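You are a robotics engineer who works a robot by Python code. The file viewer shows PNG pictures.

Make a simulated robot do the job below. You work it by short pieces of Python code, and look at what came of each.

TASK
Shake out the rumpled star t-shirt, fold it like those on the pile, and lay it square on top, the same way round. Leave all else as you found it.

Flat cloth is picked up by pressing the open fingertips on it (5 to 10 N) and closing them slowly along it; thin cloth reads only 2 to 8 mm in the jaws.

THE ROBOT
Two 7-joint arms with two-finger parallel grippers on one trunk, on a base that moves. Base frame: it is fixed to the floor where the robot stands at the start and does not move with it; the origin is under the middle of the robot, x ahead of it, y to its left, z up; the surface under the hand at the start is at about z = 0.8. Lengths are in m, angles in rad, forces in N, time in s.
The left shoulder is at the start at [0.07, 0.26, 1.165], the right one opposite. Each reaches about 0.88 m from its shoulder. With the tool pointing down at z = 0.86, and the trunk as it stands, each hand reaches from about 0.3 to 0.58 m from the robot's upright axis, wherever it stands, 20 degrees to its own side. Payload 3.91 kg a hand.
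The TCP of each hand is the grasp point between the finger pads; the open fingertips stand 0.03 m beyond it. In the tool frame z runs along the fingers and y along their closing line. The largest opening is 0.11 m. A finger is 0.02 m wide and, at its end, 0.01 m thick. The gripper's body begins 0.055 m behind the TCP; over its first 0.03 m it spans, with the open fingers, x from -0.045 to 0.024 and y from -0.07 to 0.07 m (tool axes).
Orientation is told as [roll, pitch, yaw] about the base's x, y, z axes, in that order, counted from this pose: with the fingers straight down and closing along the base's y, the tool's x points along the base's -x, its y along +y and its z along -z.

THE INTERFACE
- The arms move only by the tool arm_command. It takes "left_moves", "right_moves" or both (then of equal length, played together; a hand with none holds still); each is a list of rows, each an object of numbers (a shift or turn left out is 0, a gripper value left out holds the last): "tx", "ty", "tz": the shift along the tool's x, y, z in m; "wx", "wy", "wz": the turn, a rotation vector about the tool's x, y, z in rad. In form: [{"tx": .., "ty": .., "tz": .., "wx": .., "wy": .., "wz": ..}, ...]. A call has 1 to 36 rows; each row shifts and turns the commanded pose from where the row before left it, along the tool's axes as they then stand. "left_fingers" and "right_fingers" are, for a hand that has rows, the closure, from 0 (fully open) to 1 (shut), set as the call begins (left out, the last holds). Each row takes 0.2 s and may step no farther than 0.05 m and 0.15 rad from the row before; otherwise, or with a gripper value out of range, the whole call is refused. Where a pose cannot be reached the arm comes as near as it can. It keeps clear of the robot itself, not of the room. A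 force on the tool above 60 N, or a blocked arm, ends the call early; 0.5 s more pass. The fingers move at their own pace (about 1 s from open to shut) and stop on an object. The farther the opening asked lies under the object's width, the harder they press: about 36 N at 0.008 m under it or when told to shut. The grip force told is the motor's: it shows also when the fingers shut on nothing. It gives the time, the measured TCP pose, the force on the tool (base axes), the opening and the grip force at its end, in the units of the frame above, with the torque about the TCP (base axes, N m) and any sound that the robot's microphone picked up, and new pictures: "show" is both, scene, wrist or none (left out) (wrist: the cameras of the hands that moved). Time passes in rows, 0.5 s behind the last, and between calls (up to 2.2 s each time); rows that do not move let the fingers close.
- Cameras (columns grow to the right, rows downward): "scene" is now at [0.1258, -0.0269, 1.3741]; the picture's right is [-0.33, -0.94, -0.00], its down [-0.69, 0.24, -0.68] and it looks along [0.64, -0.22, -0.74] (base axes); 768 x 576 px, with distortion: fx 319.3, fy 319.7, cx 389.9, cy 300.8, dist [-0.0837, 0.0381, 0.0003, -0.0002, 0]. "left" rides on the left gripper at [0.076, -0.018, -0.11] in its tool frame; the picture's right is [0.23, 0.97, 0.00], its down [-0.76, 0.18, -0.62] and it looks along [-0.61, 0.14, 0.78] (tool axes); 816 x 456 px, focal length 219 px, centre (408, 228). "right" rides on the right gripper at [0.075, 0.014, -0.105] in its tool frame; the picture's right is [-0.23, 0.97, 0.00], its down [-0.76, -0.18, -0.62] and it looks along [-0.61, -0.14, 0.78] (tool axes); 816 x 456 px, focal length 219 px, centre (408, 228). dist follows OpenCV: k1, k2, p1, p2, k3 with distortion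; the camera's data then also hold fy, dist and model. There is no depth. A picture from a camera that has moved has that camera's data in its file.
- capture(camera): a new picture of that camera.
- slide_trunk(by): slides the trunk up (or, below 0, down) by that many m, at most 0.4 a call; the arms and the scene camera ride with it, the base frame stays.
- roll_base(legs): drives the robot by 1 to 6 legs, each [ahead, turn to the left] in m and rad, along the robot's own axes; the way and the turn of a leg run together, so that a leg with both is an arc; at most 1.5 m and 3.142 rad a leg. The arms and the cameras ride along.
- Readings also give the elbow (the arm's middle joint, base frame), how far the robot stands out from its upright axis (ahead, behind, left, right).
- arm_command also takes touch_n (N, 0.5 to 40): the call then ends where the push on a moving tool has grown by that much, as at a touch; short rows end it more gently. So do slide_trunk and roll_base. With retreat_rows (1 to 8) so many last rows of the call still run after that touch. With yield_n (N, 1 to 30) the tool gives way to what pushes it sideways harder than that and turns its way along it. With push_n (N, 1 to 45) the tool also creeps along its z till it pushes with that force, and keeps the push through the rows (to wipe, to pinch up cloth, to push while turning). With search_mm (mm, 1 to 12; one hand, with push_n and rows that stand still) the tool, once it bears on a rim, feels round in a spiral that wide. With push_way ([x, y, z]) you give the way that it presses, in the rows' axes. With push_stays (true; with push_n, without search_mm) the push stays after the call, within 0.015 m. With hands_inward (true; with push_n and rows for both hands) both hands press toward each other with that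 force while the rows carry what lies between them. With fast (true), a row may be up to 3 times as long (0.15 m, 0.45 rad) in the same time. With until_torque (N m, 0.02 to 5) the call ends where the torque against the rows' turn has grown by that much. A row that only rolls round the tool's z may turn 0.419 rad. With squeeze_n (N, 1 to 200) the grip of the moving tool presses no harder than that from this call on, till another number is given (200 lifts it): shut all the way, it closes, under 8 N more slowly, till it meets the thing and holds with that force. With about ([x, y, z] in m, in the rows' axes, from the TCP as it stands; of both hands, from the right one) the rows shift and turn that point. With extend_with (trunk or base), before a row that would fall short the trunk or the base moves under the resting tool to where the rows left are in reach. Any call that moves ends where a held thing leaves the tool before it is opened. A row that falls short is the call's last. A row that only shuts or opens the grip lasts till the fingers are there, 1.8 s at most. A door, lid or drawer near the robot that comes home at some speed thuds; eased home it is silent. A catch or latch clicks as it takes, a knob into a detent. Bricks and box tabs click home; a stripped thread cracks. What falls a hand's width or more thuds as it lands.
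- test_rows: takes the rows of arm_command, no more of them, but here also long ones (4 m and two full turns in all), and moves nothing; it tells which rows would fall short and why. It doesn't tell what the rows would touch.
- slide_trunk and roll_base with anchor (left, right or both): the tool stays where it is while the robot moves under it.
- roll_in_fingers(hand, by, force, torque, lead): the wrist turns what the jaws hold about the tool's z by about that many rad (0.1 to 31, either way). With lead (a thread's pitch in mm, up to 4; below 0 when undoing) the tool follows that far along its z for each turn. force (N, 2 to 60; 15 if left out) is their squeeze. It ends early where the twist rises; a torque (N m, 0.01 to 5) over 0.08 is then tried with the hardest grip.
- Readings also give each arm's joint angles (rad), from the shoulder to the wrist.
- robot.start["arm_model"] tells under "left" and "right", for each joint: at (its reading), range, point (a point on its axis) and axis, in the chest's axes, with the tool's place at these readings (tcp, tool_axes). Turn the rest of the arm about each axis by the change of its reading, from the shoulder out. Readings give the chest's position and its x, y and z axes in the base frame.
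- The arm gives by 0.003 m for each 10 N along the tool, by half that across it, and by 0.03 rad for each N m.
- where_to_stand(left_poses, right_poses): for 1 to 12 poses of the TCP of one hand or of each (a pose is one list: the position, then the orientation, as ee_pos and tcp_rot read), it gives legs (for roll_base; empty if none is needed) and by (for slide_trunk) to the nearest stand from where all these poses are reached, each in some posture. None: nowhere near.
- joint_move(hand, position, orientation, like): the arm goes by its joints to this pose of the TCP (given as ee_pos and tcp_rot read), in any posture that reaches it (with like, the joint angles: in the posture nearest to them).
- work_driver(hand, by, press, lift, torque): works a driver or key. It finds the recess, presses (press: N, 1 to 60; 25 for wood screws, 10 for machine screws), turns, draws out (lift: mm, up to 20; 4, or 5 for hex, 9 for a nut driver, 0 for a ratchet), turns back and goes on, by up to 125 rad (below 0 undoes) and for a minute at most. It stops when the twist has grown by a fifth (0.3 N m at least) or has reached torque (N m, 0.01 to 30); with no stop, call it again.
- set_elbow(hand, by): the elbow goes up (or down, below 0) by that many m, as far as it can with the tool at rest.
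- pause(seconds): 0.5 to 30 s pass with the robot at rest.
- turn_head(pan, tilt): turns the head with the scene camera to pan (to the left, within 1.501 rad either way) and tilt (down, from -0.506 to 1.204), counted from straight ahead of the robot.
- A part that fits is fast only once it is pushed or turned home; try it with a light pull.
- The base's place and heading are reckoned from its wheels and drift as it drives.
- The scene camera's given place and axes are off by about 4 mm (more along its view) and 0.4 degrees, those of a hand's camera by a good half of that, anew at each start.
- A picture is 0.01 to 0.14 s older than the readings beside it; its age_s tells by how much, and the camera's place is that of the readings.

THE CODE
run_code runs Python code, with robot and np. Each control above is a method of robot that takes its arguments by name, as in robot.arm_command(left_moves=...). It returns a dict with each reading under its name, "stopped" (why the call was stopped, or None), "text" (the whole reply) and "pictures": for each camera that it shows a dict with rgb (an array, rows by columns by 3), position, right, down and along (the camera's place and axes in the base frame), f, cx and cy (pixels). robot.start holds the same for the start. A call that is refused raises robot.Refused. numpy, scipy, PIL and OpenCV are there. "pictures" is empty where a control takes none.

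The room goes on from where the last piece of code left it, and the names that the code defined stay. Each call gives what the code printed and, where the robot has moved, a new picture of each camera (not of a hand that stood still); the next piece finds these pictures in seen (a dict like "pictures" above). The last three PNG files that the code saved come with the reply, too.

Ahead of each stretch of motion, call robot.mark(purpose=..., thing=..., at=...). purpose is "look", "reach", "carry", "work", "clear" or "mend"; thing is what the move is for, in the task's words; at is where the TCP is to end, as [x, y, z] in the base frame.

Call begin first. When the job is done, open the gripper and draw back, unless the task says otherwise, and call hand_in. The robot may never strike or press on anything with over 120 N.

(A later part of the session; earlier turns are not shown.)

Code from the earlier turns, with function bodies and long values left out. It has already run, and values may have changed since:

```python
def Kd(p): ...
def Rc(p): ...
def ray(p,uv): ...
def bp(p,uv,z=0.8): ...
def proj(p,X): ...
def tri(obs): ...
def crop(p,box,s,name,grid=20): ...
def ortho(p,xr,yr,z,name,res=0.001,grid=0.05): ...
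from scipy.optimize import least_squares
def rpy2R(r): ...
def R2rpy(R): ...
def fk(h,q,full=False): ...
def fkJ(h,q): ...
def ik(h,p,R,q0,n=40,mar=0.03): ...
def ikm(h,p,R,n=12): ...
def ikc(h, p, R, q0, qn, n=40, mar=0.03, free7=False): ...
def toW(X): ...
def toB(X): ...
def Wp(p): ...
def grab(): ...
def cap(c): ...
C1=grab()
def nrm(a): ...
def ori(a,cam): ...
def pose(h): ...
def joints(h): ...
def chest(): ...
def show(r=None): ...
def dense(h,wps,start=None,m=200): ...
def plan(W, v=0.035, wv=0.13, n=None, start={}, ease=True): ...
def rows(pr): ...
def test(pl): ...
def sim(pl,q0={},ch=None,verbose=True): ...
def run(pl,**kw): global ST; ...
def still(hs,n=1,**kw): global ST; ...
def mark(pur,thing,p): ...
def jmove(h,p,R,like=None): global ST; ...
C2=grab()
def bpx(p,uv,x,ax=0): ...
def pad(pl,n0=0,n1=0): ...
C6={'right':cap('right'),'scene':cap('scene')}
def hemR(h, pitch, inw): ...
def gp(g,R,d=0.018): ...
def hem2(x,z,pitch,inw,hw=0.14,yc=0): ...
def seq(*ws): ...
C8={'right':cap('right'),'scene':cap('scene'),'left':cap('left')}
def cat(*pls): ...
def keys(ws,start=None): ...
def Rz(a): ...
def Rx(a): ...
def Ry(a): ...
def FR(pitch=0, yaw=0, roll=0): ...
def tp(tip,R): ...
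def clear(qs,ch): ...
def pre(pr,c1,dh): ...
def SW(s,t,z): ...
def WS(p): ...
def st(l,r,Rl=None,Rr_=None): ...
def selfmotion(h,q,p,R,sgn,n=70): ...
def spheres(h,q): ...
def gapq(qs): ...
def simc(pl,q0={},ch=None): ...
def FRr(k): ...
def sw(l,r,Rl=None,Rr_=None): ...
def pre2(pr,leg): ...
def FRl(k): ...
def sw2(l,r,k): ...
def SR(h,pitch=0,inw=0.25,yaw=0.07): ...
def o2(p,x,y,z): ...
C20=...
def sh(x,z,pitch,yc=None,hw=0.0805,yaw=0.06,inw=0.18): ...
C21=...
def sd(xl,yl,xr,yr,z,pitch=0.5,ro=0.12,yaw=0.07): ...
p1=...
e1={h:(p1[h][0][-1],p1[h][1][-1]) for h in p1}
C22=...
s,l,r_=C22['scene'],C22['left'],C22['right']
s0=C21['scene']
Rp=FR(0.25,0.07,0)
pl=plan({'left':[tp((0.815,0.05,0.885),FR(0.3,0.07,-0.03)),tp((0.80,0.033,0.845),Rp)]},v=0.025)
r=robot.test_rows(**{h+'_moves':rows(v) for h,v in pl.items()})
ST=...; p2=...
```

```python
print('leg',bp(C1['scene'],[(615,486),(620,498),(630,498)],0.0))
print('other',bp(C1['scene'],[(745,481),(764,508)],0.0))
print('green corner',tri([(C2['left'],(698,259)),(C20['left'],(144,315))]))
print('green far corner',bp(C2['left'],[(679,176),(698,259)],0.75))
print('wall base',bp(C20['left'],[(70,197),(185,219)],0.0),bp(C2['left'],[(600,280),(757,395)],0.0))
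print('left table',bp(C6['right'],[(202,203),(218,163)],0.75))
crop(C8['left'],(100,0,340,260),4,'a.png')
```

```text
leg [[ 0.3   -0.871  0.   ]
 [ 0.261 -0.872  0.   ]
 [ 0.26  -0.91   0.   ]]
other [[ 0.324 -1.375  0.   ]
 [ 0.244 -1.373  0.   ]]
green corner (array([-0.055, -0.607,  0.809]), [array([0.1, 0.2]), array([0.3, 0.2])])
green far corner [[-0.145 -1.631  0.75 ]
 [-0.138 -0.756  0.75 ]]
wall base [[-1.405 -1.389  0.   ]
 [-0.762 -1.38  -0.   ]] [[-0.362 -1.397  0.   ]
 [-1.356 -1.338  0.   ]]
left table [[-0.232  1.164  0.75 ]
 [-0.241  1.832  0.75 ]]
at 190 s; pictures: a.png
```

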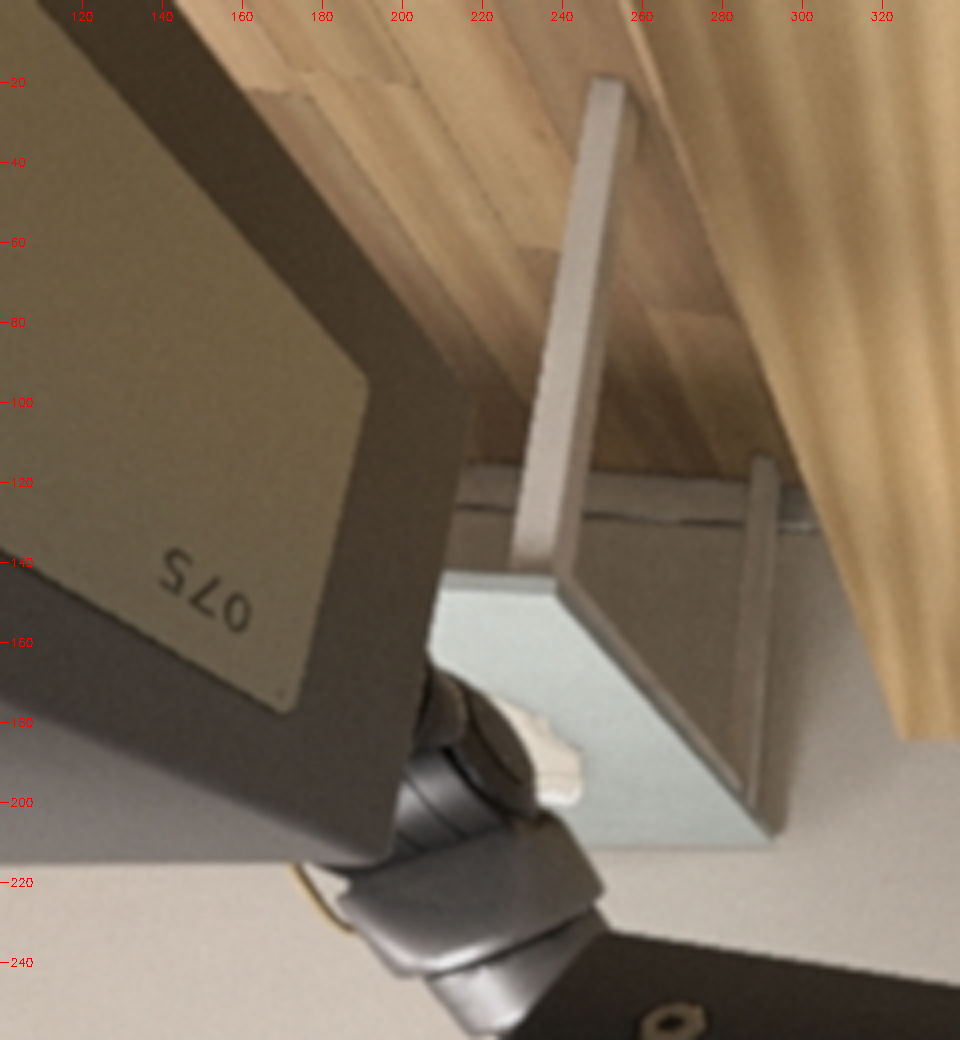

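```python
print('green leg',bp(C8['left'],[(248,19),(256,20)],0.0))
def pk(c,beta,ro,yaw,hw=0.0745,p0=0.5):
    o={}
    for h,sg in [('left',1),('right',-1)]:
        R=Rz(yaw)@Ry(-beta)@Rx(-sg*ro)@Ry(-p0)@ori([0,0,-1],[1,0,0])
        o[h]=tp(np.array(c,float)+Rz(yaw)@[0,sg*hw,0],R)
    return o
g0=pk((0.88,-0.001,0.806),0,0.15,0.085)
pa=plan(seq(pk((0.88,-0.001,0.86),0,0.15,0.085,0.089),g0));qa=simc(pa)
lift=plan(seq(pk((0.865,-0.002,0.86),0.25,0.25,0.085),pk((0.80,-0.006,0.95),0.6,0.4,0.07),pk((0.74,-0.01,1.02),0.8,0.45,0.04),pk((0.72,-0.01,1.11),0.9,0.45,0.0)),start=g0);qb=simc(lift,qa);print(qb)
for bx,by,hd in [(0.17,-0.38,-0.40),(0.17,-0.38,-0.48),(0.18,-0.41,-0.42),(0.15,-0.38,-0.45)]:
    ch=(np.array([bx,by,1.162]),Rz(hd))
    st0=pk(np.array([bx,by,0])+Rz(hd)@[0.58,0,1.11],0.9,0.45,hd)
    lay=plan(seq(pk((0.67,-0.645,1.07),0.8,0.45,0),pk((0.72,-0.645,1.01),0.65,0.45,0),pk((0.79,-0.645,0.94),0.3,0.45,0),pk((0.835,-0.645,0.875),0,0.45,0)),start=st0)
    print(bx,by,hd,end=' ');print(simc(lay,qb,ch))
```

```text
green leg [[-0.141 -0.66   0.   ]
 [-0.103 -0.659  0.   ]]
err 0.0 gap [0.02 0.03 0.04 0.05 0.04 0.03 0.02]
err 0.0024 gap [0.02 0.02 0.03 0.04 0.05 0.06 0.07 0.08 0.08 0.08 0.08 0.08 0.08]
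{'left': array([ 1.783,  0.543, -2.163,  2.371,  0.843, -1.319, -1.702]), 'right': array([ 1.793,  0.617, -1.835,  2.366, -0.326, -1.292, -0.756])}
0.17 -0.38 -0.4 err 0.0144 gap [0.08 0.08 0.08 0.08 0.08 0.08 0.08 0.08 0.08 0.08 0.08 0.08 0.08]
{'left': array([ 0.614, -0.161, -0.221,  1.63 , -0.051, -1.604, -2.303]), 'right': array([ 1.477,  0.23 , -1.547,  0.873, -0.91 ,  0.202, -1.174])}
0.17 -0.38 -0.48 err 0.0197 gap [0.08 0.08 0.08 0.08 0.08 0.09 0.08 0.08 0.08 0.08 0.08 0.08 0.08 0.08]
{'left': array([ 0.59 , -0.077, -0.271,  1.715,  0.298, -1.65 , -2.537]), 'right': array([ 1.498,  0.044, -1.612,  0.639, -0.905,  0.323, -1.243])}
0.18 -0.41 -0.42 err 0.0191 gap [0.08 0.08 0.08 0.08 0.09 0.09 0.08 0.08 0.08 0.08 0.08 0.08 0.08]
{'left': array([ 0.57 , -0.092, -0.305,  1.754,  0.372, -1.673, -2.627]), 'right': array([ 1.465,  0.209, -1.527,  0.971, -0.908,  0.124, -1.108])}
0.15 -0.38 -0.45 err 0.0081 gap [0.08 0.08 0.08 0.08 0.08 0.08 0.08 0.08 0.08 0.08 0.08 0.08 0.08]
{'left': array([ 0.625, -0.133, -0.151,  1.621, -0.015, -1.599, -2.366]), 'right': array([ 1.514, -0.011, -1.707,  0.477, -0.874,  0.446, -1.244])}
at 190 s; pictures: none, as the robot has not moved
```

```python
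for B,ro in [(0.45,0.4),(0.65,0.4),(0.65,0.25)]:
  lift=plan(seq(pk((0.865,-0.002,0.86),0.25*B,0.22,0.085),pk((0.805,-0.006,0.95),0.7*B,ro,0.07),pk((0.76,-0.01,1.02),0.9*B,ro,0.04),pk((0.75,-0.01,1.11),B,ro,0.0)),start=g0);print('B',B,ro);qb=simc(lift,qa);print(qb)
  for bx,by,hd in [(0.15,-0.38,-0.33),(0.15,-0.38,-0.40),(0.17,-0.41,-0.33)]:
    ch=(np.array([bx,by,1.162]),Rz(hd))
    st0=pk(np.array([bx,by,0])+Rz(hd)@[0.61,0,1.11],B,ro,hd)
    lay=plan(seq(pk((0.675,-0.645,1.07),0.85*B,ro,0),pk((0.72,-0.645,1.01),0.7*B,ro,0),pk((0.79,-0.645,0.94),0.3*B,ro,0),pk((0.835,-0.645,0.875),0,ro,0)),start=st0)
    print('  ',bx,by,hd,end=' ');print('      ',simc(lay,qb,ch))
```

```text
B 0.45 0.4
err 0.0 gap [0.02 0.02 0.03 0.04 0.06 0.07 0.07 0.07 0.07 0.07 0.07 0.07]
{'left': array([ 2.008,  0.484, -1.678,  2.122, -1.099, -0.588,  0.04 ]), 'right': array([ 1.981,  0.498, -1.639,  2.123, -1.124, -0.591,  0.023])}
   0.15 -0.38 -0.33 err 0.0 gap [0.07 0.07 0.07 0.07 0.07 0.07 0.07 0.07 0.07 0.07 0.07 0.07 0.07]
       {'left': array([ 1.592,  0.19 , -1.77 ,  1.348, -0.96 , -0.41 , -0.052]), 'right': array([ 1.5  ,  0.289, -1.595,  0.898, -0.895,  0.177, -1.141])}
   0.15 -0.38 -0.4 err 0.0 gap [0.07 0.07 0.07 0.07 0.07 0.07 0.07 0.07 0.07 0.07 0.07 0.07 0.07]
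       {'left': array([ 1.609,  0.29 , -1.792,  1.448, -0.974, -0.439,  0.016]), 'right': array([ 1.513,  0.133, -1.64 ,  0.711, -0.891,  0.27 , -1.198])}
   0.17 -0.41 -0.33 err 0.0 gap [0.07 0.07 0.07 0.07 0.07 0.07 0.07 0.07 0.07 0.07 0.07 0.07 0.07]
       {'left': array([ 1.618,  0.269, -1.802,  1.527, -0.974, -0.455,  0.042]), 'right': array([ 1.488,  0.335, -1.573,  1.103, -0.89 ,  0.062, -1.03 ])}
B 0.65 0.4
err 0.0 gap [0.02 0.02 0.03 0.04 0.06 0.07 0.07 0.07 0.07 0.07 0.07 0.07]
{'left': array([ 1.934,  0.48 , -1.684,  2.212, -1.11 , -0.887,  0.018]), 'right': array([ 1.891,  0.498, -1.625,  2.214, -1.143, -0.888, -0.008])}
   0.15 -0.38 -0.33 err 0.0 gap [0.07 0.07 0.07 0.07 0.07 0.07 0.07 0.07 0.07 0.07 0.07 0.07 0.07]
       {'left': array([ 1.591,  0.191, -1.768,  1.348, -0.961, -0.411, -0.054]), 'right': array([ 1.489,  0.287, -1.559,  0.889, -0.918,  0.159, -1.166])}
   0.15 -0.38 -0.4 err 0.0 gap [0.07 0.07 0.07 0.07 0.07 0.07 0.07 0.07 0.07 0.07 0.07 0.07 0.07]
       {'left': array([ 1.609,  0.29 , -1.793,  1.449, -0.973, -0.439,  0.016]), 'right': array([ 1.505,  0.13 , -1.606,  0.697, -0.913,  0.253, -1.226])}
   0.17 -0.41 -0.33 err 0.0 gap [0.07 0.07 0.07 0.07 0.07 0.07 0.07 0.07 0.07 0.07 0.07 0.07 0.07]
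       {'left': array([ 1.619,  0.269, -1.803,  1.527, -0.974, -0.455,  0.042]), 'right': array([ 1.474,  0.334, -1.536,  1.095, -0.914,  0.045, -1.051])}
B 0.65 0.25
err 0.0 gap [0.02 0.02 0.03 0.04 0.04 0.04 0.04 0.04 0.04 0.04 0.04 0.04]
{'left': array([ 2.171,  0.273, -1.956,  2.191, -1.185, -0.817,  0.336]), 'right': array([ 2.146,  0.295, -1.923,  2.194, -1.208, -0.823,  0.316])}
   0.15 -0.38 -0.33 err 0.0 gap [0.04 0.04 0.04 0.04 0.04 0.04 0.04 0.04 0.04 0.04 0.04 0.04 0.04]
       {'left': array([ 1.65 ,  0.073, -1.852,  1.227, -1.066, -0.319, -0.036]), 'right': array([ 1.524,  0.258, -1.607,  0.939, -0.952,  0.032, -1.148])}
   0.15 -0.38 -0.4 err 0.0 gap [0.04 0.04 0.04 0.04 0.04 0.04 0.04 0.04 0.04 0.04 0.04 0.04 0.04]
       {'left': array([ 1.673,  0.173, -1.883,  1.339, -1.075, -0.34 ,  0.044]), 'right': array([ 1.53 ,  0.11 , -1.633,  0.762, -0.947,  0.107, -1.216])}
   0.17 -0.41 -0.33 err 0.0 gap [0.04 0.04 0.04 0.04 0.04 0.04 0.04 0.04 0.04 0.04 0.04 0.04 0.04]
       {'left': array([ 1.687,  0.152, -1.892,  1.428, -1.073, -0.356,  0.081]), 'right': array([ 1.522,  0.292, -1.604,  1.127, -0.955, -0.061, -1.024])}
at 190 s; pictures: none, as the robot has not moved
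```

```python
w0={'left':tp((0.845,0.07,0.868),FR(0.42,0.085,-0.1)),'right':tp((0.888,-0.10,0.875),FR(0.5,0.085,0.15))}
pl=plan(seq(w0,pk((0.88,-0.001,0.845),0,0.15,0.085,0.089),pk((0.88,-0.001,0.817),0,0.15,0.085,0.089)),v=0.016);simc(pl)
r=robot.test_rows(**{h+'_moves':rows(v) for h,v in pl.items()});print(r['text'],len(pl['left'][0]))
if 'every row' in r['text']:
    mark('reach','folded t-shirt',pl['right'][0][-1])
    run(pl,left_fingers=0.6,right_fingers=0.6)
    C25={k:cap(k) for k in ['left','right']}
    crop(C25['left'],(300,80,620,260),4,'a.png');crop(C25['right'],(200,80,520,260),4,'b.png')
```

```text
err 0.0 gap [0.02 0.02 0.03 0.03 0.04 0.04 0.04 0.05 0.05 0.05 0.05]
every row is in reach 11
t 192.5 stopped None
left [0.858 0.09  0.843] z [ 0.485 -0.095 -0.869] cam [0.871 0.145 0.47 ] F [-0.21  -0.752 -0.1  ] gap 0.0441 0.1 q [ 1.653  0.131 -2.14   1.183 -0.763 -0.136 -0.326]
right [ 0.873 -0.094  0.843] z [ 0.469  0.168 -0.867] cam [0.879 0.005 0.477] F [ 0.013 -0.761  0.7  ] gap 0.0443 0.0 q [ 1.632  0.11  -2.142  1.082 -0.691 -0.037 -0.534]
chest [ 0.141 -0.008  1.162]
["left joints allow a turn about the tool's z of: [2.967, -6.283]", "right joints allow a turn about the tool's z of: [6.283, -2.793]"]
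at 193 s; pictures: scene, right, left, a.png, b.png
```

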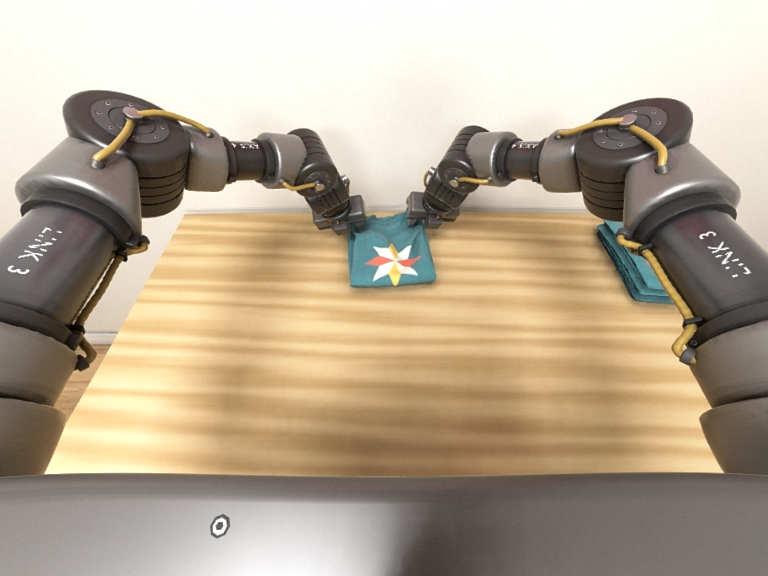

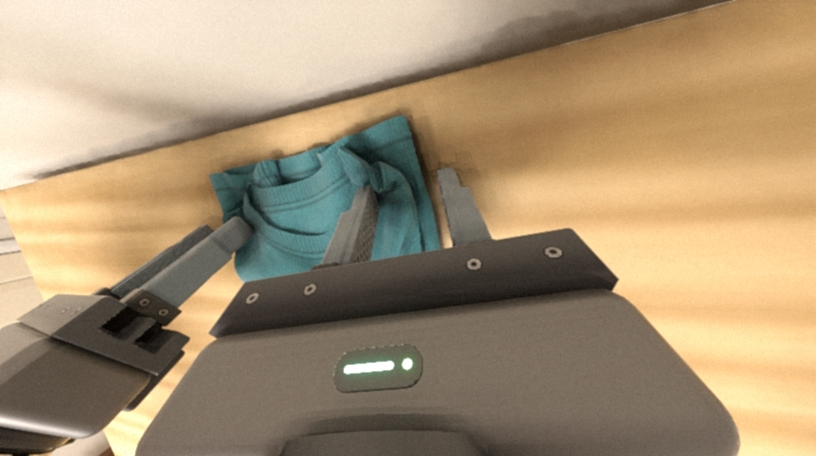

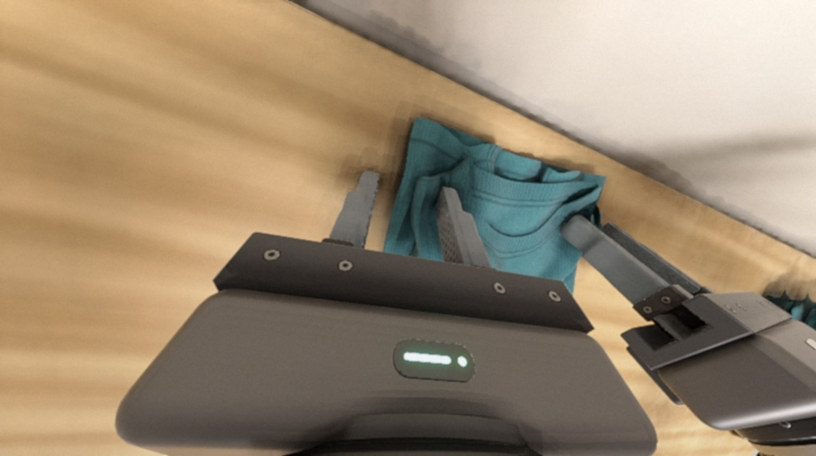

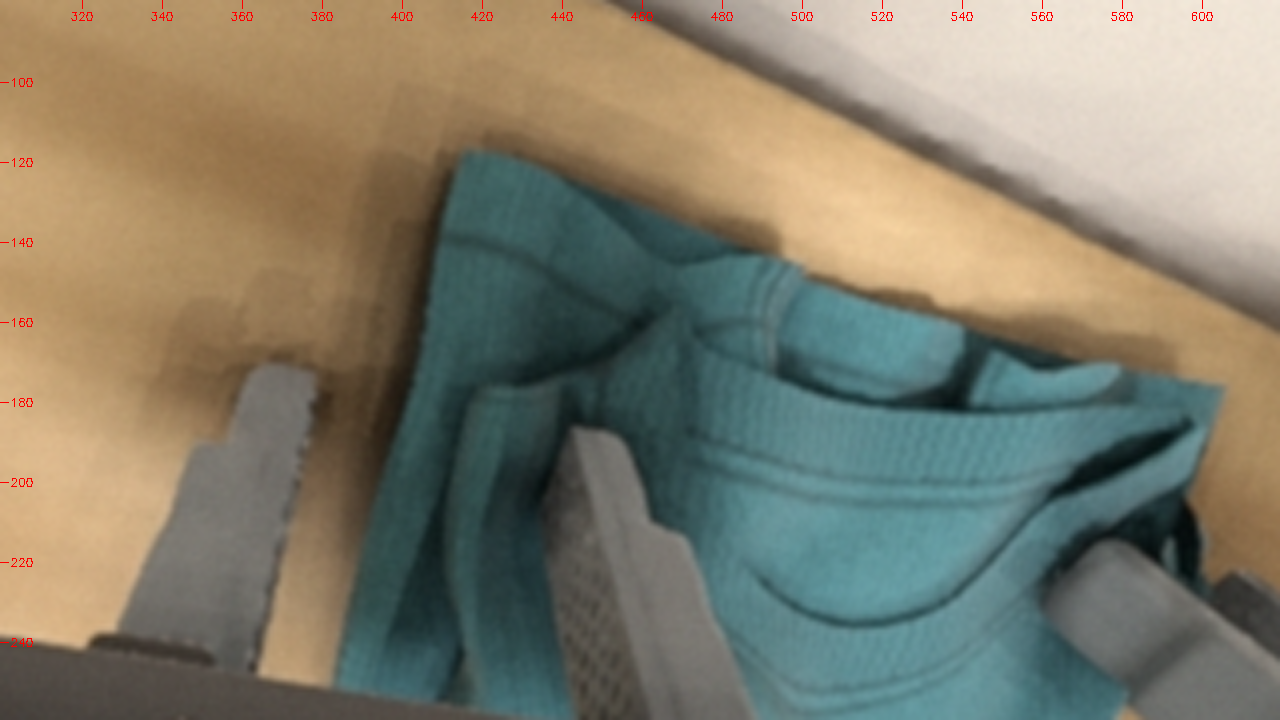

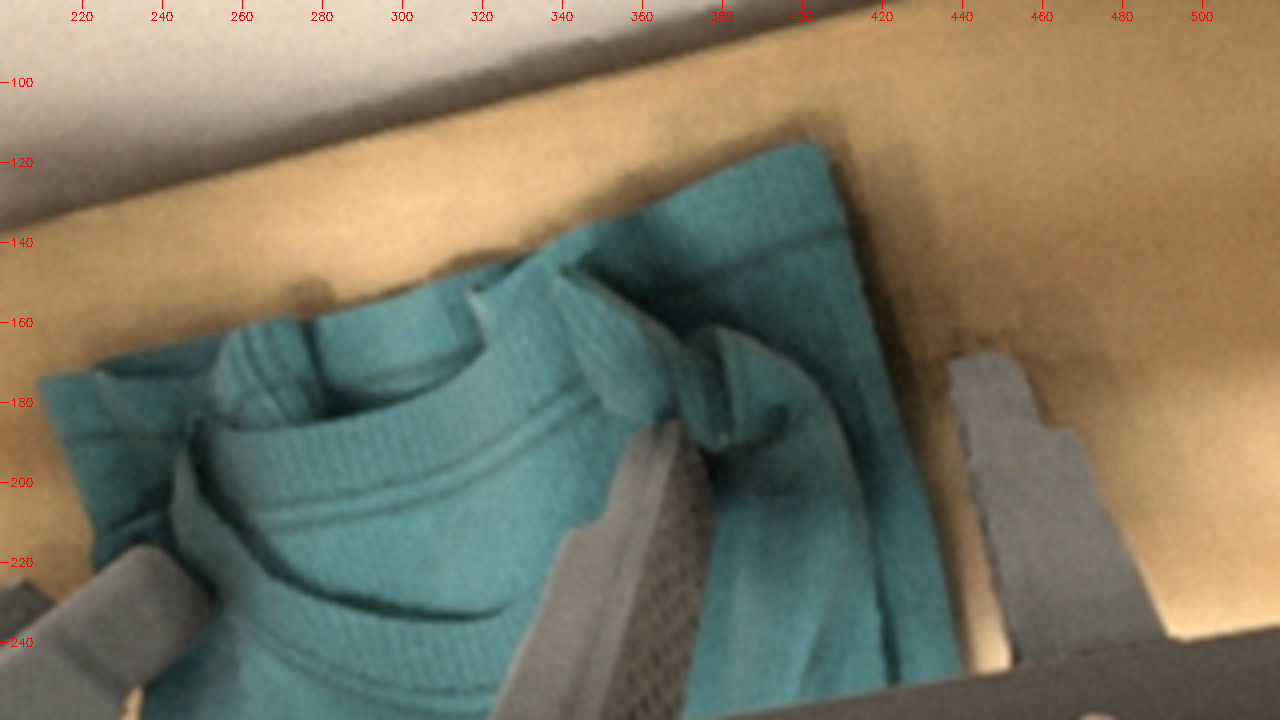

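```python
pl=plan(seq(pk((0.878,-0.001,0.8105),0,0.15,0.085,0.089)),n=1,ease=False)
run(pad(pl,0,4),push_n=6)
pL,RL_=pose('left');pR,RR=pose('right');d=Rz(0.085)@[0,0.013,0]
fz=[np.array(ST[h+'_contact_force'])[2] for h in ['left','right']]
if min(fz)>2.5:
    pl=pad(plan({'left':[(pL-d+[0,0,-0.001],RL_)],'right':[(pR+d+[0,0,-0.001],RR)]},n=4,ease=False),0,3)
    run(pl,push_n=6,left_fingers=1.0,right_fingers=1.0,squeeze_n=25)
    C25={k:cap(k) for k in ['left','right']}
    crop(C25['left'],(300,80,620,260),4,'a.png');crop(C25['right'],(200,80,520,260),4,'b.png')
for h in ['left','right']:
    p,R=pose(h);print(h,p+0.03*R[:,2])
```

```text
t 193.8 stopped None
left [0.858 0.09  0.836] z [ 0.491 -0.091 -0.866] cam [0.867 0.143 0.477] F [-0.374 -0.387  5.3  ] gap 0.0441 0.2 q [ 1.637  0.126 -2.143  1.171 -0.752 -0.148 -0.332]
right [ 0.873 -0.095  0.835] z [ 0.471  0.177 -0.864] cam [ 0.878 -0.001  0.479] F [ 1.203 -1.214  3.9  ] gap 0.0443 0.5 q [ 1.614  0.115 -2.142  1.073 -0.67  -0.04  -0.541]
chest [ 0.14  -0.008  1.162]
["left joints allow a turn about the tool's z of: [2.967, -6.283]", "right joints allow a turn about the tool's z of: [6.283, -2.793]"]
t 196.0 stopped None
left [0.858 0.077 0.838] z [ 0.497 -0.09  -0.863] cam [0.864 0.144 0.482] F [ 0.752 -0.21   7.8  ] gap 0.0059 26.0 q [ 1.632  0.094 -2.136  1.145 -0.764 -0.15  -0.325]
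right [ 0.87  -0.08   0.837] z [ 0.47   0.175 -0.865] cam [ 0.879 -0.001  0.477] F [-1.627  0.694  9.6  ] gap 0.0067 28.8 q [ 1.613  0.084 -2.133  1.054 -0.689 -0.04  -0.529]
chest [ 0.139 -0.008  1.162]
["left joints allow a turn about the tool's z of: [2.967, -6.283]", "right joints allow a turn about the tool's z of: [6.283, -2.793]"]
left [0.873 0.074 0.812]
right [ 0.884 -0.075  0.811]
at 196 s; pictures: scene, right, left, a.png, b.png
```

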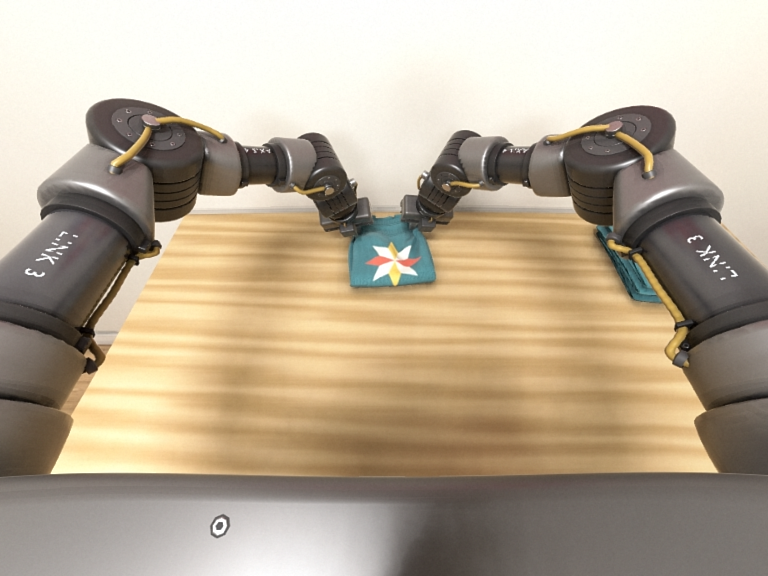

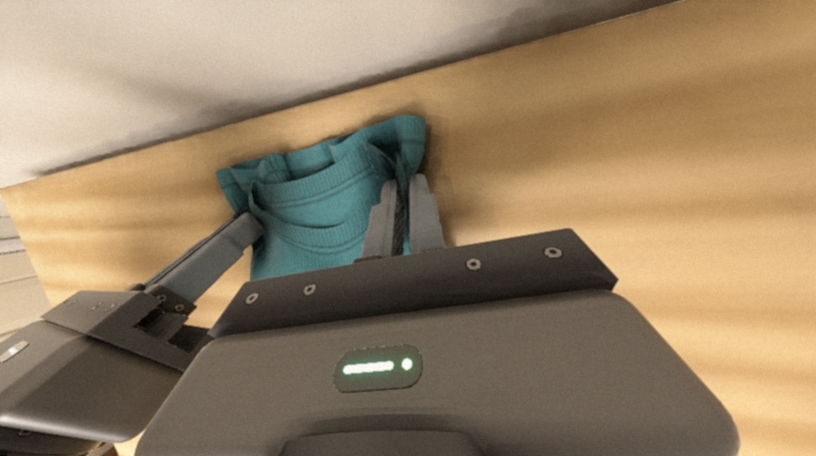

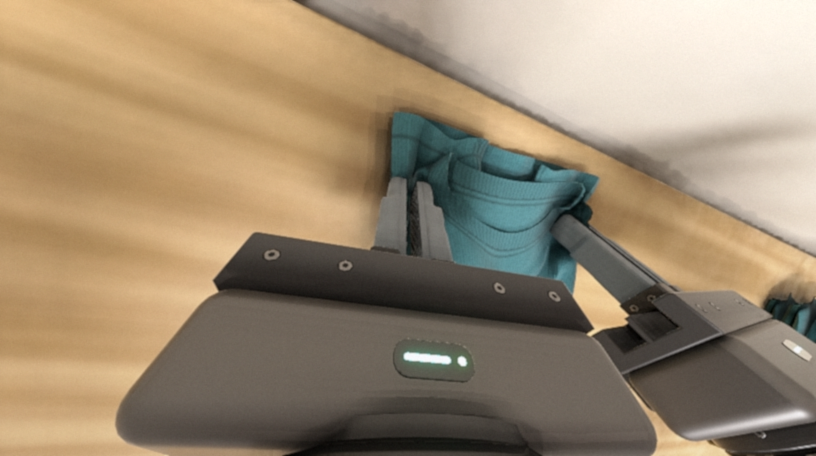

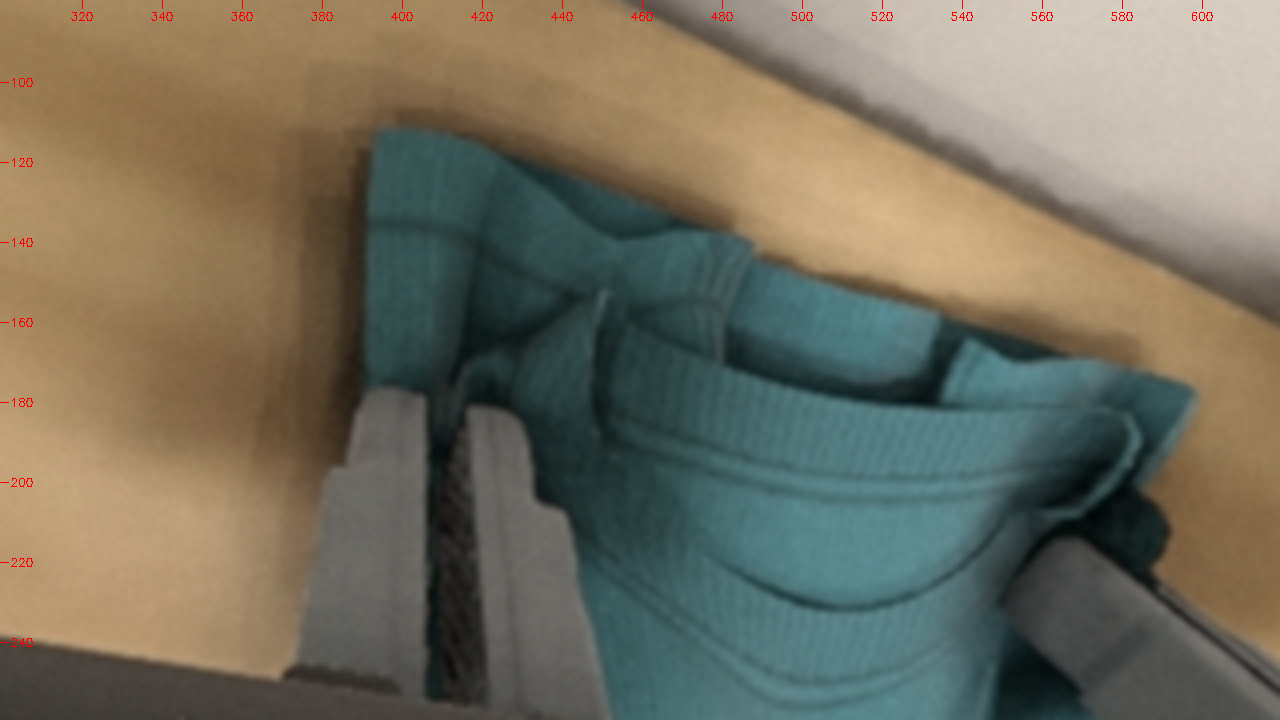

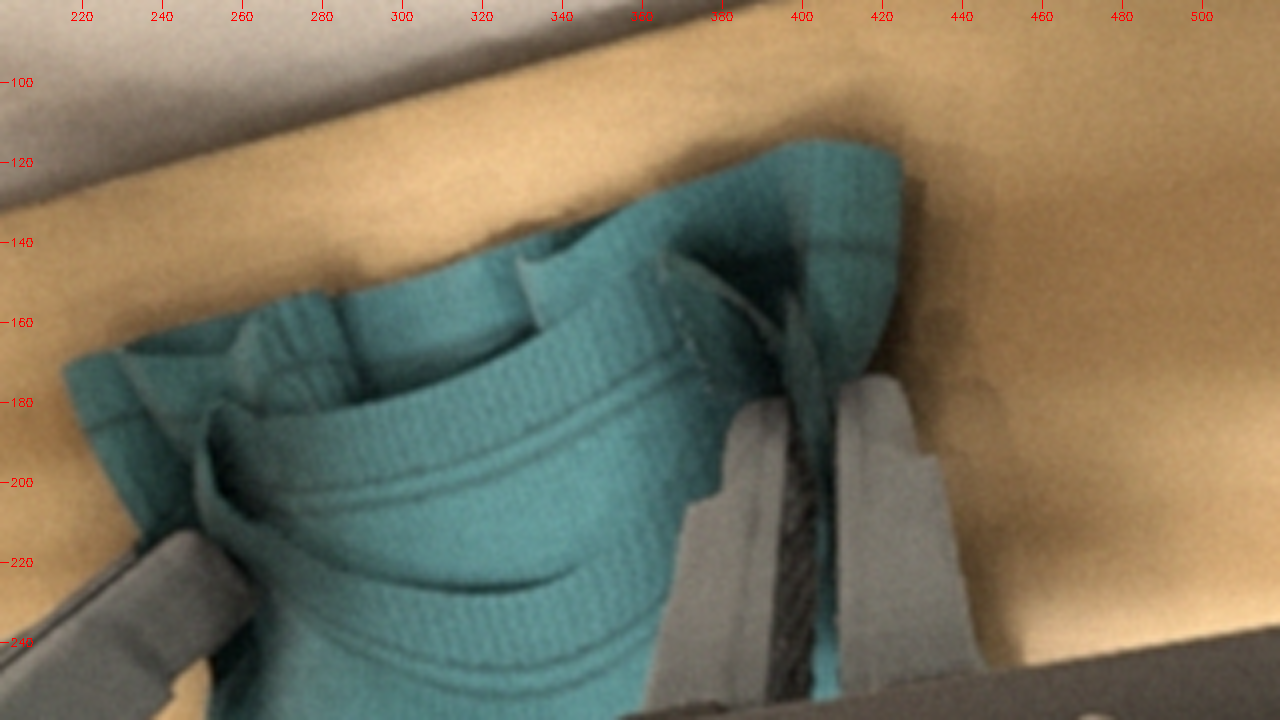

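```python
B=0.6
pl=plan(seq(pk((0.874,-0.001,0.84),0.08,0.2,0.075,0.075),pk((0.855,-0.002,0.885),0.22,0.3,0.075,0.076)),v=0.014);simc(pl)
r=robot.test_rows(**{h+'_moves':rows(v) for h,v in pl.items()});print(r['text'],len(pl['left'][0]))
if 'every row' in r['text']:
    mark('carry','folded t-shirt',pl['right'][0][-1])
    run(pl,squeeze_n=200)
    C25={k:cap(k) for k in ['left','right','scene']}
    crop(C25['left'],(300,60,660,280),3,'a.png');crop(C25['right'],(160,60,520,280),3,'b.png');crop(C25['scene'],(320,180,470,300),7,'c.png')
```

```text
err 0.0 gap [0.02 0.02 0.03 0.03 0.04 0.04 0.05 0.05]
every row is in reach 8
t 197.9 stopped None
left [0.831 0.08  0.902] z [ 0.665 -0.206 -0.718] cam [0.747 0.203 0.633] F [-0.015 -1.432 -0.8  ] gap 0.0051 36.5 q [ 1.726  0.291 -2.077  1.571 -0.654 -0.482 -0.248]
right [ 0.844 -0.089  0.902] z [ 0.624  0.305 -0.72 ] cam [ 0.77  -0.084  0.632] F [-0.32 -1.24  0.3 ] gap 0.0065 28.0 q [ 1.7    0.314 -2.058  1.494 -0.548 -0.353 -0.478]
chest [ 0.142 -0.008  1.162]
["left joints allow a turn about the tool's z of: [2.967, -6.283]", "right joints allow a turn about the tool's z of: [5.585, -2.793]"]
at 198 s; pictures: scene, right, left, a.png, b.png, c.png
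```

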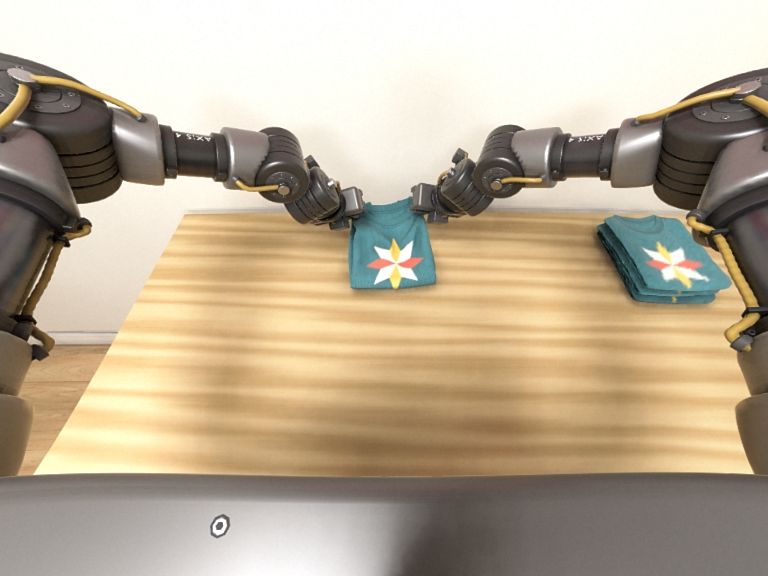

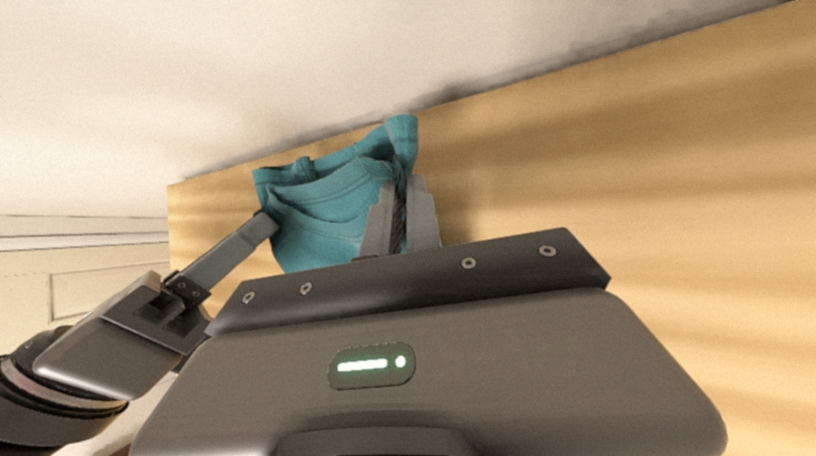

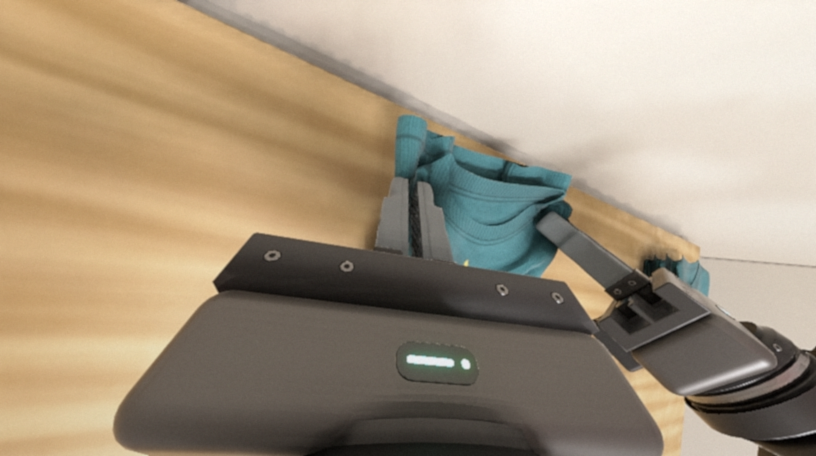

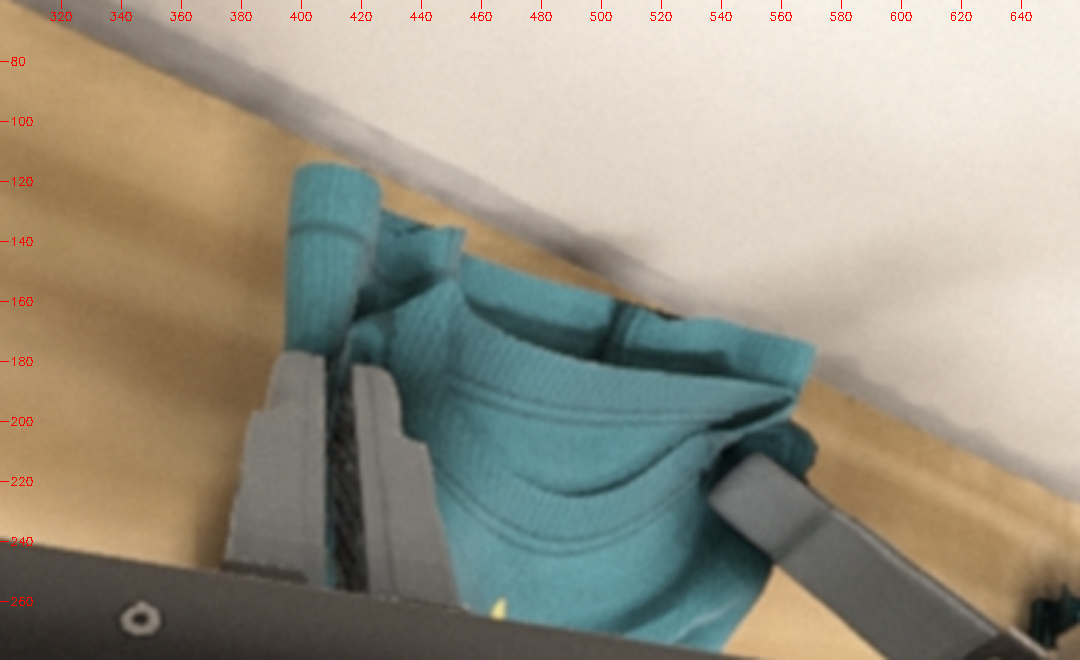

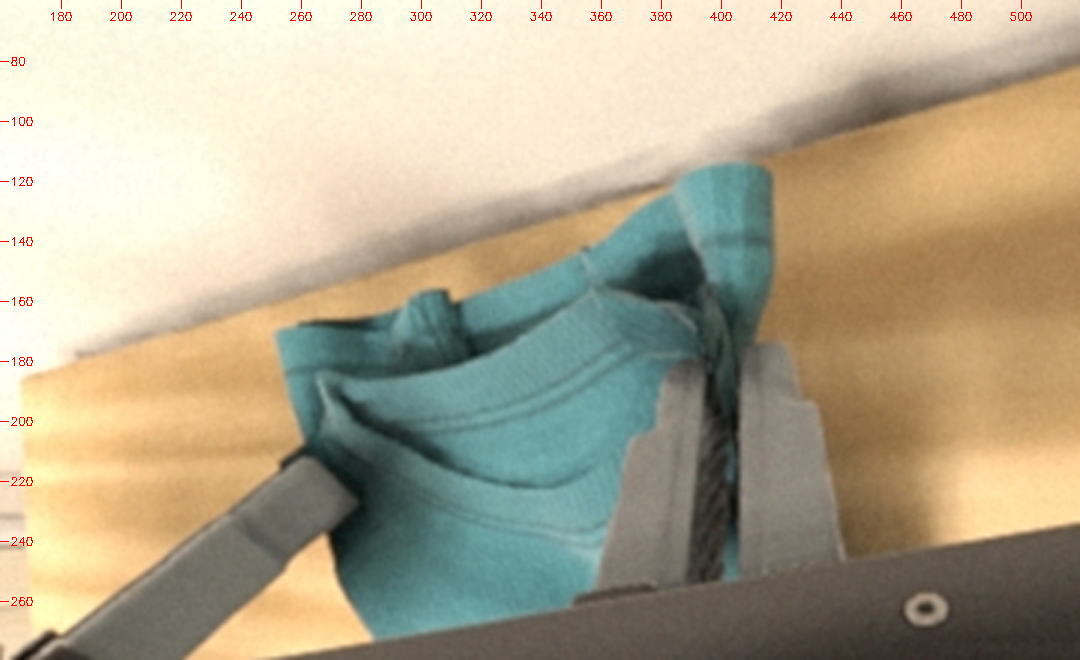

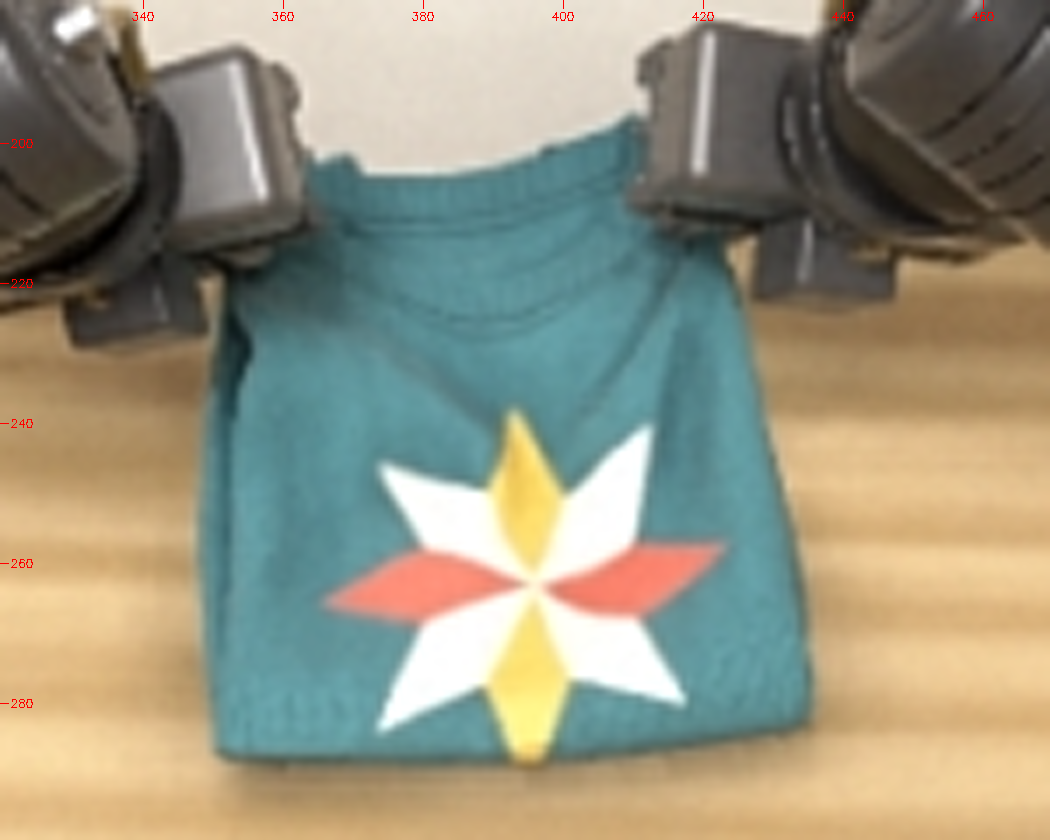

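```python
pl=plan(seq(pk((0.81,-0.005,0.95),0.42,0.38,0.06,0.076),pk((0.765,-0.008,1.02),0.55,0.4,0.03,0.076),pk((0.75,-0.008,1.10),0.6,0.4,0.0,0.076)),v=0.022);simc(pl)
r=robot.test_rows(**{h+'_moves':rows(v) for h,v in pl.items()});print(r['text'],len(pl['left'][0]))
if 'every row' in r['text']:
    mark('carry','folded t-shirt',pl['right'][0][-1])
    run(pl)
def drive(legs):
    c,cR=chest();x,y,h=c[0],c[1],np.arctan2(cR[1,0],cR[0,0]);P_=[]
    for d,dh in legs:
        for i in range(40):
            h+=dh/80;x+=d/40*np.cos(h);y+=d/40*np.sin(h);h+=dh/80;P_.append((x,y,h))
    return np.array(P_)
def chk(P_):
    col=max((Rz(h)@[a,b,0])[0]+x for x,y,h in P_ for a in (-0.07,-0.28) for b in (-0.11,0.11))
    coly=min((Rz(h)@[a,b,0])[1]+y for x,y,h in P_ for a in (-0.07,-0.28) for b in (-0.11,0.11))
    return dict(end=P_[-1],column_to_table=0.225-col,column_min_y=coly,green_leg=np.hypot(P_[:,0]+0.10,P_[:,1]+0.655).min()-0.28,min_heading=P_[:,2].min(),min_x=P_[:,0].min())
def mk(v): return [[v[0],v[1]],[0.12,v[2]],[v[3],v[4]]]
sol=least_squares(lambda v: np.r_[(drive(mk(v))[-1]-[0.16,-0.38,-0.35])*100,(v[0]+0.36)*3,(v[1]+0.25)],[-0.36,-0.25,-0.9,0.45,0.8])
legs=[[round(float(a),3) for a in l] for l in mk(sol.x)];print(legs,chk(drive(legs)))
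```

```text
err 0.0 gap [0.05 0.06 0.06 0.06 0.07 0.07 0.07 0.07 0.07 0.07 0.07 0.07 0.07 0.07]
every row is in reach 14
t 201.1 stopped None
left [0.725 0.079 1.112] z [ 0.85  -0.342 -0.399] cam [0.478 0.185 0.859] F [-0.48 -1.86 -1.1 ] gap 0.0049 35.1 q [ 2.135  0.442 -1.991  2.206 -0.833 -0.813  0.037]
right [ 0.723 -0.094  1.111] z [ 0.852  0.347 -0.392] cam [ 0.473 -0.188  0.861] F [-0.398 -2.042  1.1  ] gap 0.0063 27.5 q [ 2.131  0.443 -1.991  2.213 -0.827 -0.827  0.035]
chest [ 0.141 -0.008  1.162]
["left joints allow a turn about the tool's z of: [3.142, -2.967]", "right joints allow a turn about the tool's z of: [2.967, -3.142]"]
[[-0.36, -0.25], [0.12, -1.097], [0.466, 0.998]] {'end': array([ 0.16, -0.38, -0.35]), 'column_to_table': np.float64(0.0930882017032123), 'column_min_y': np.float64(-0.4592220846880001), 'green_leg': np.float64(0.0812536935812937), 'min_heading': np.float64(-1.3481183925625062), 'min_x': np.float64(-0.2148251477951354)}
at 201 s; pictures: scene, right, left
```

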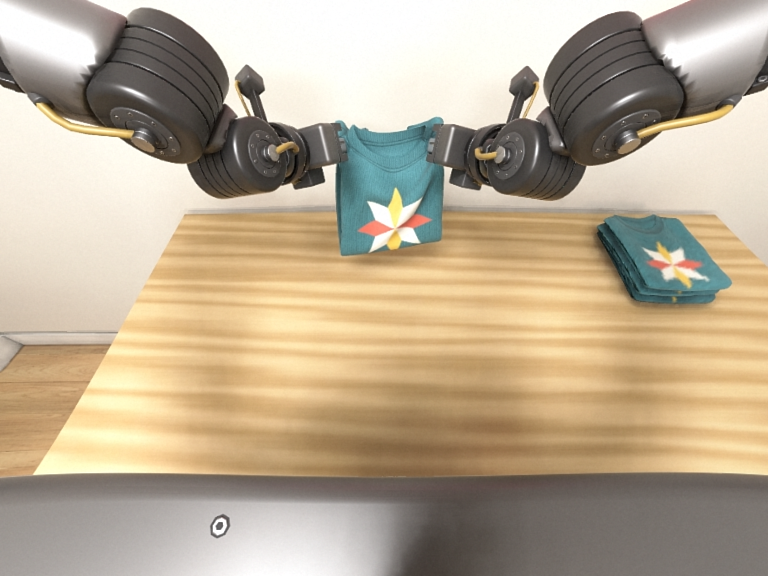

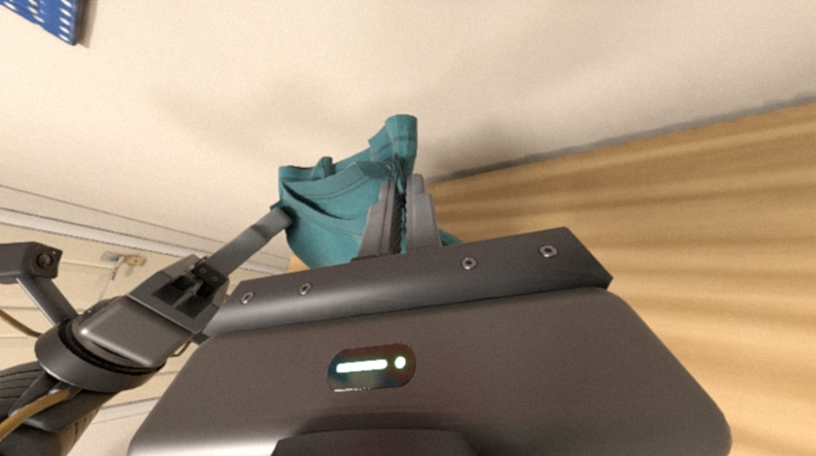

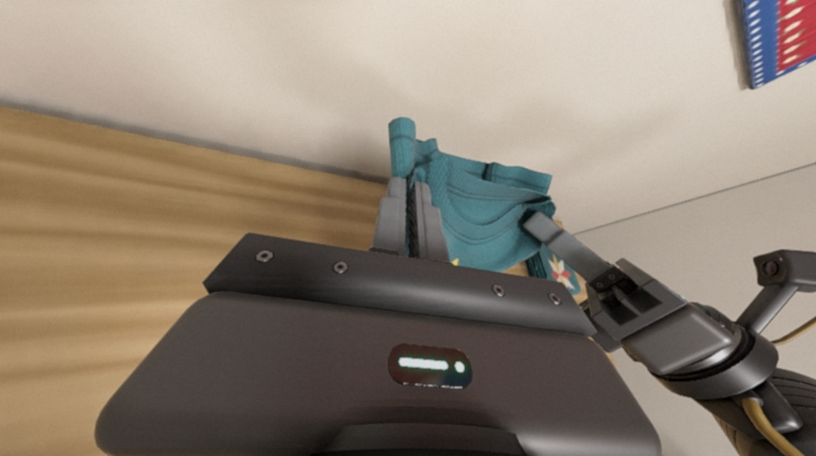

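```python
print(legs)
print(ST['text'])
from PIL import Image
p=cap('scene'); Image.fromarray(p['rgb']).save('s.png')
```

```text
[[-0.36, -0.25], [0.12, -1.097], [0.466, 0.998]]
clock: 201.1
left_ee_pos: [0.7724, -0.2415, 1.1117]
left_tcp_rot: [0.677, 1.033, 3.089]
left_contact_force: [-1.2, -1.5, -1.1]
left_ft_torque: [0.04, -0.11, 0.27]
left_finger_gap: 0.0049
left_grasp_force: 35.1
left_joint angles: [2.135, 0.442, -1.991, 2.206, -0.833, -0.813, 0.037]
left_elbow: [0.71, 0.125, 1.34]
right_ee_pos: [0.6996, -0.3988, 1.1113]
right_tcp_rot: [-0.691, 1.037, 2.341]
right_contact_force: [-1.2, -1.7, 1.1]
right_ft_torque: [0.09, 0.12, 0.19]
right_finger_gap: 0.0063
right_grasp_force: 27.5
right_joint angles: [2.131, 0.443, -1.991, 2.213, -0.827, -0.827, 0.035]
right_elbow: [0.385, -0.598, 1.339]
left joints allow a turn about the tool's z of: [3.142, -2.967]
right joints allow a turn about the tool's z of: [2.967, -3.142]
trunk travel left (down, up): [-0.672, 0.268]
robot x, y, heading: [0.2023, -0.0844, -0.418]
stands out: [0.62, 0.28, 0.47, 0.47]
chest position: [0.2048, -0.0816, 1.1618]
chest axes: [[0.9118, -0.4106, -0.0001], [0.4106, 0.9118, -0.0002], [0.0001, 0.0001, 1.0]]
head pan, tilt: [0.0, 0.951]
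at 202 s; pictures: s.png
```

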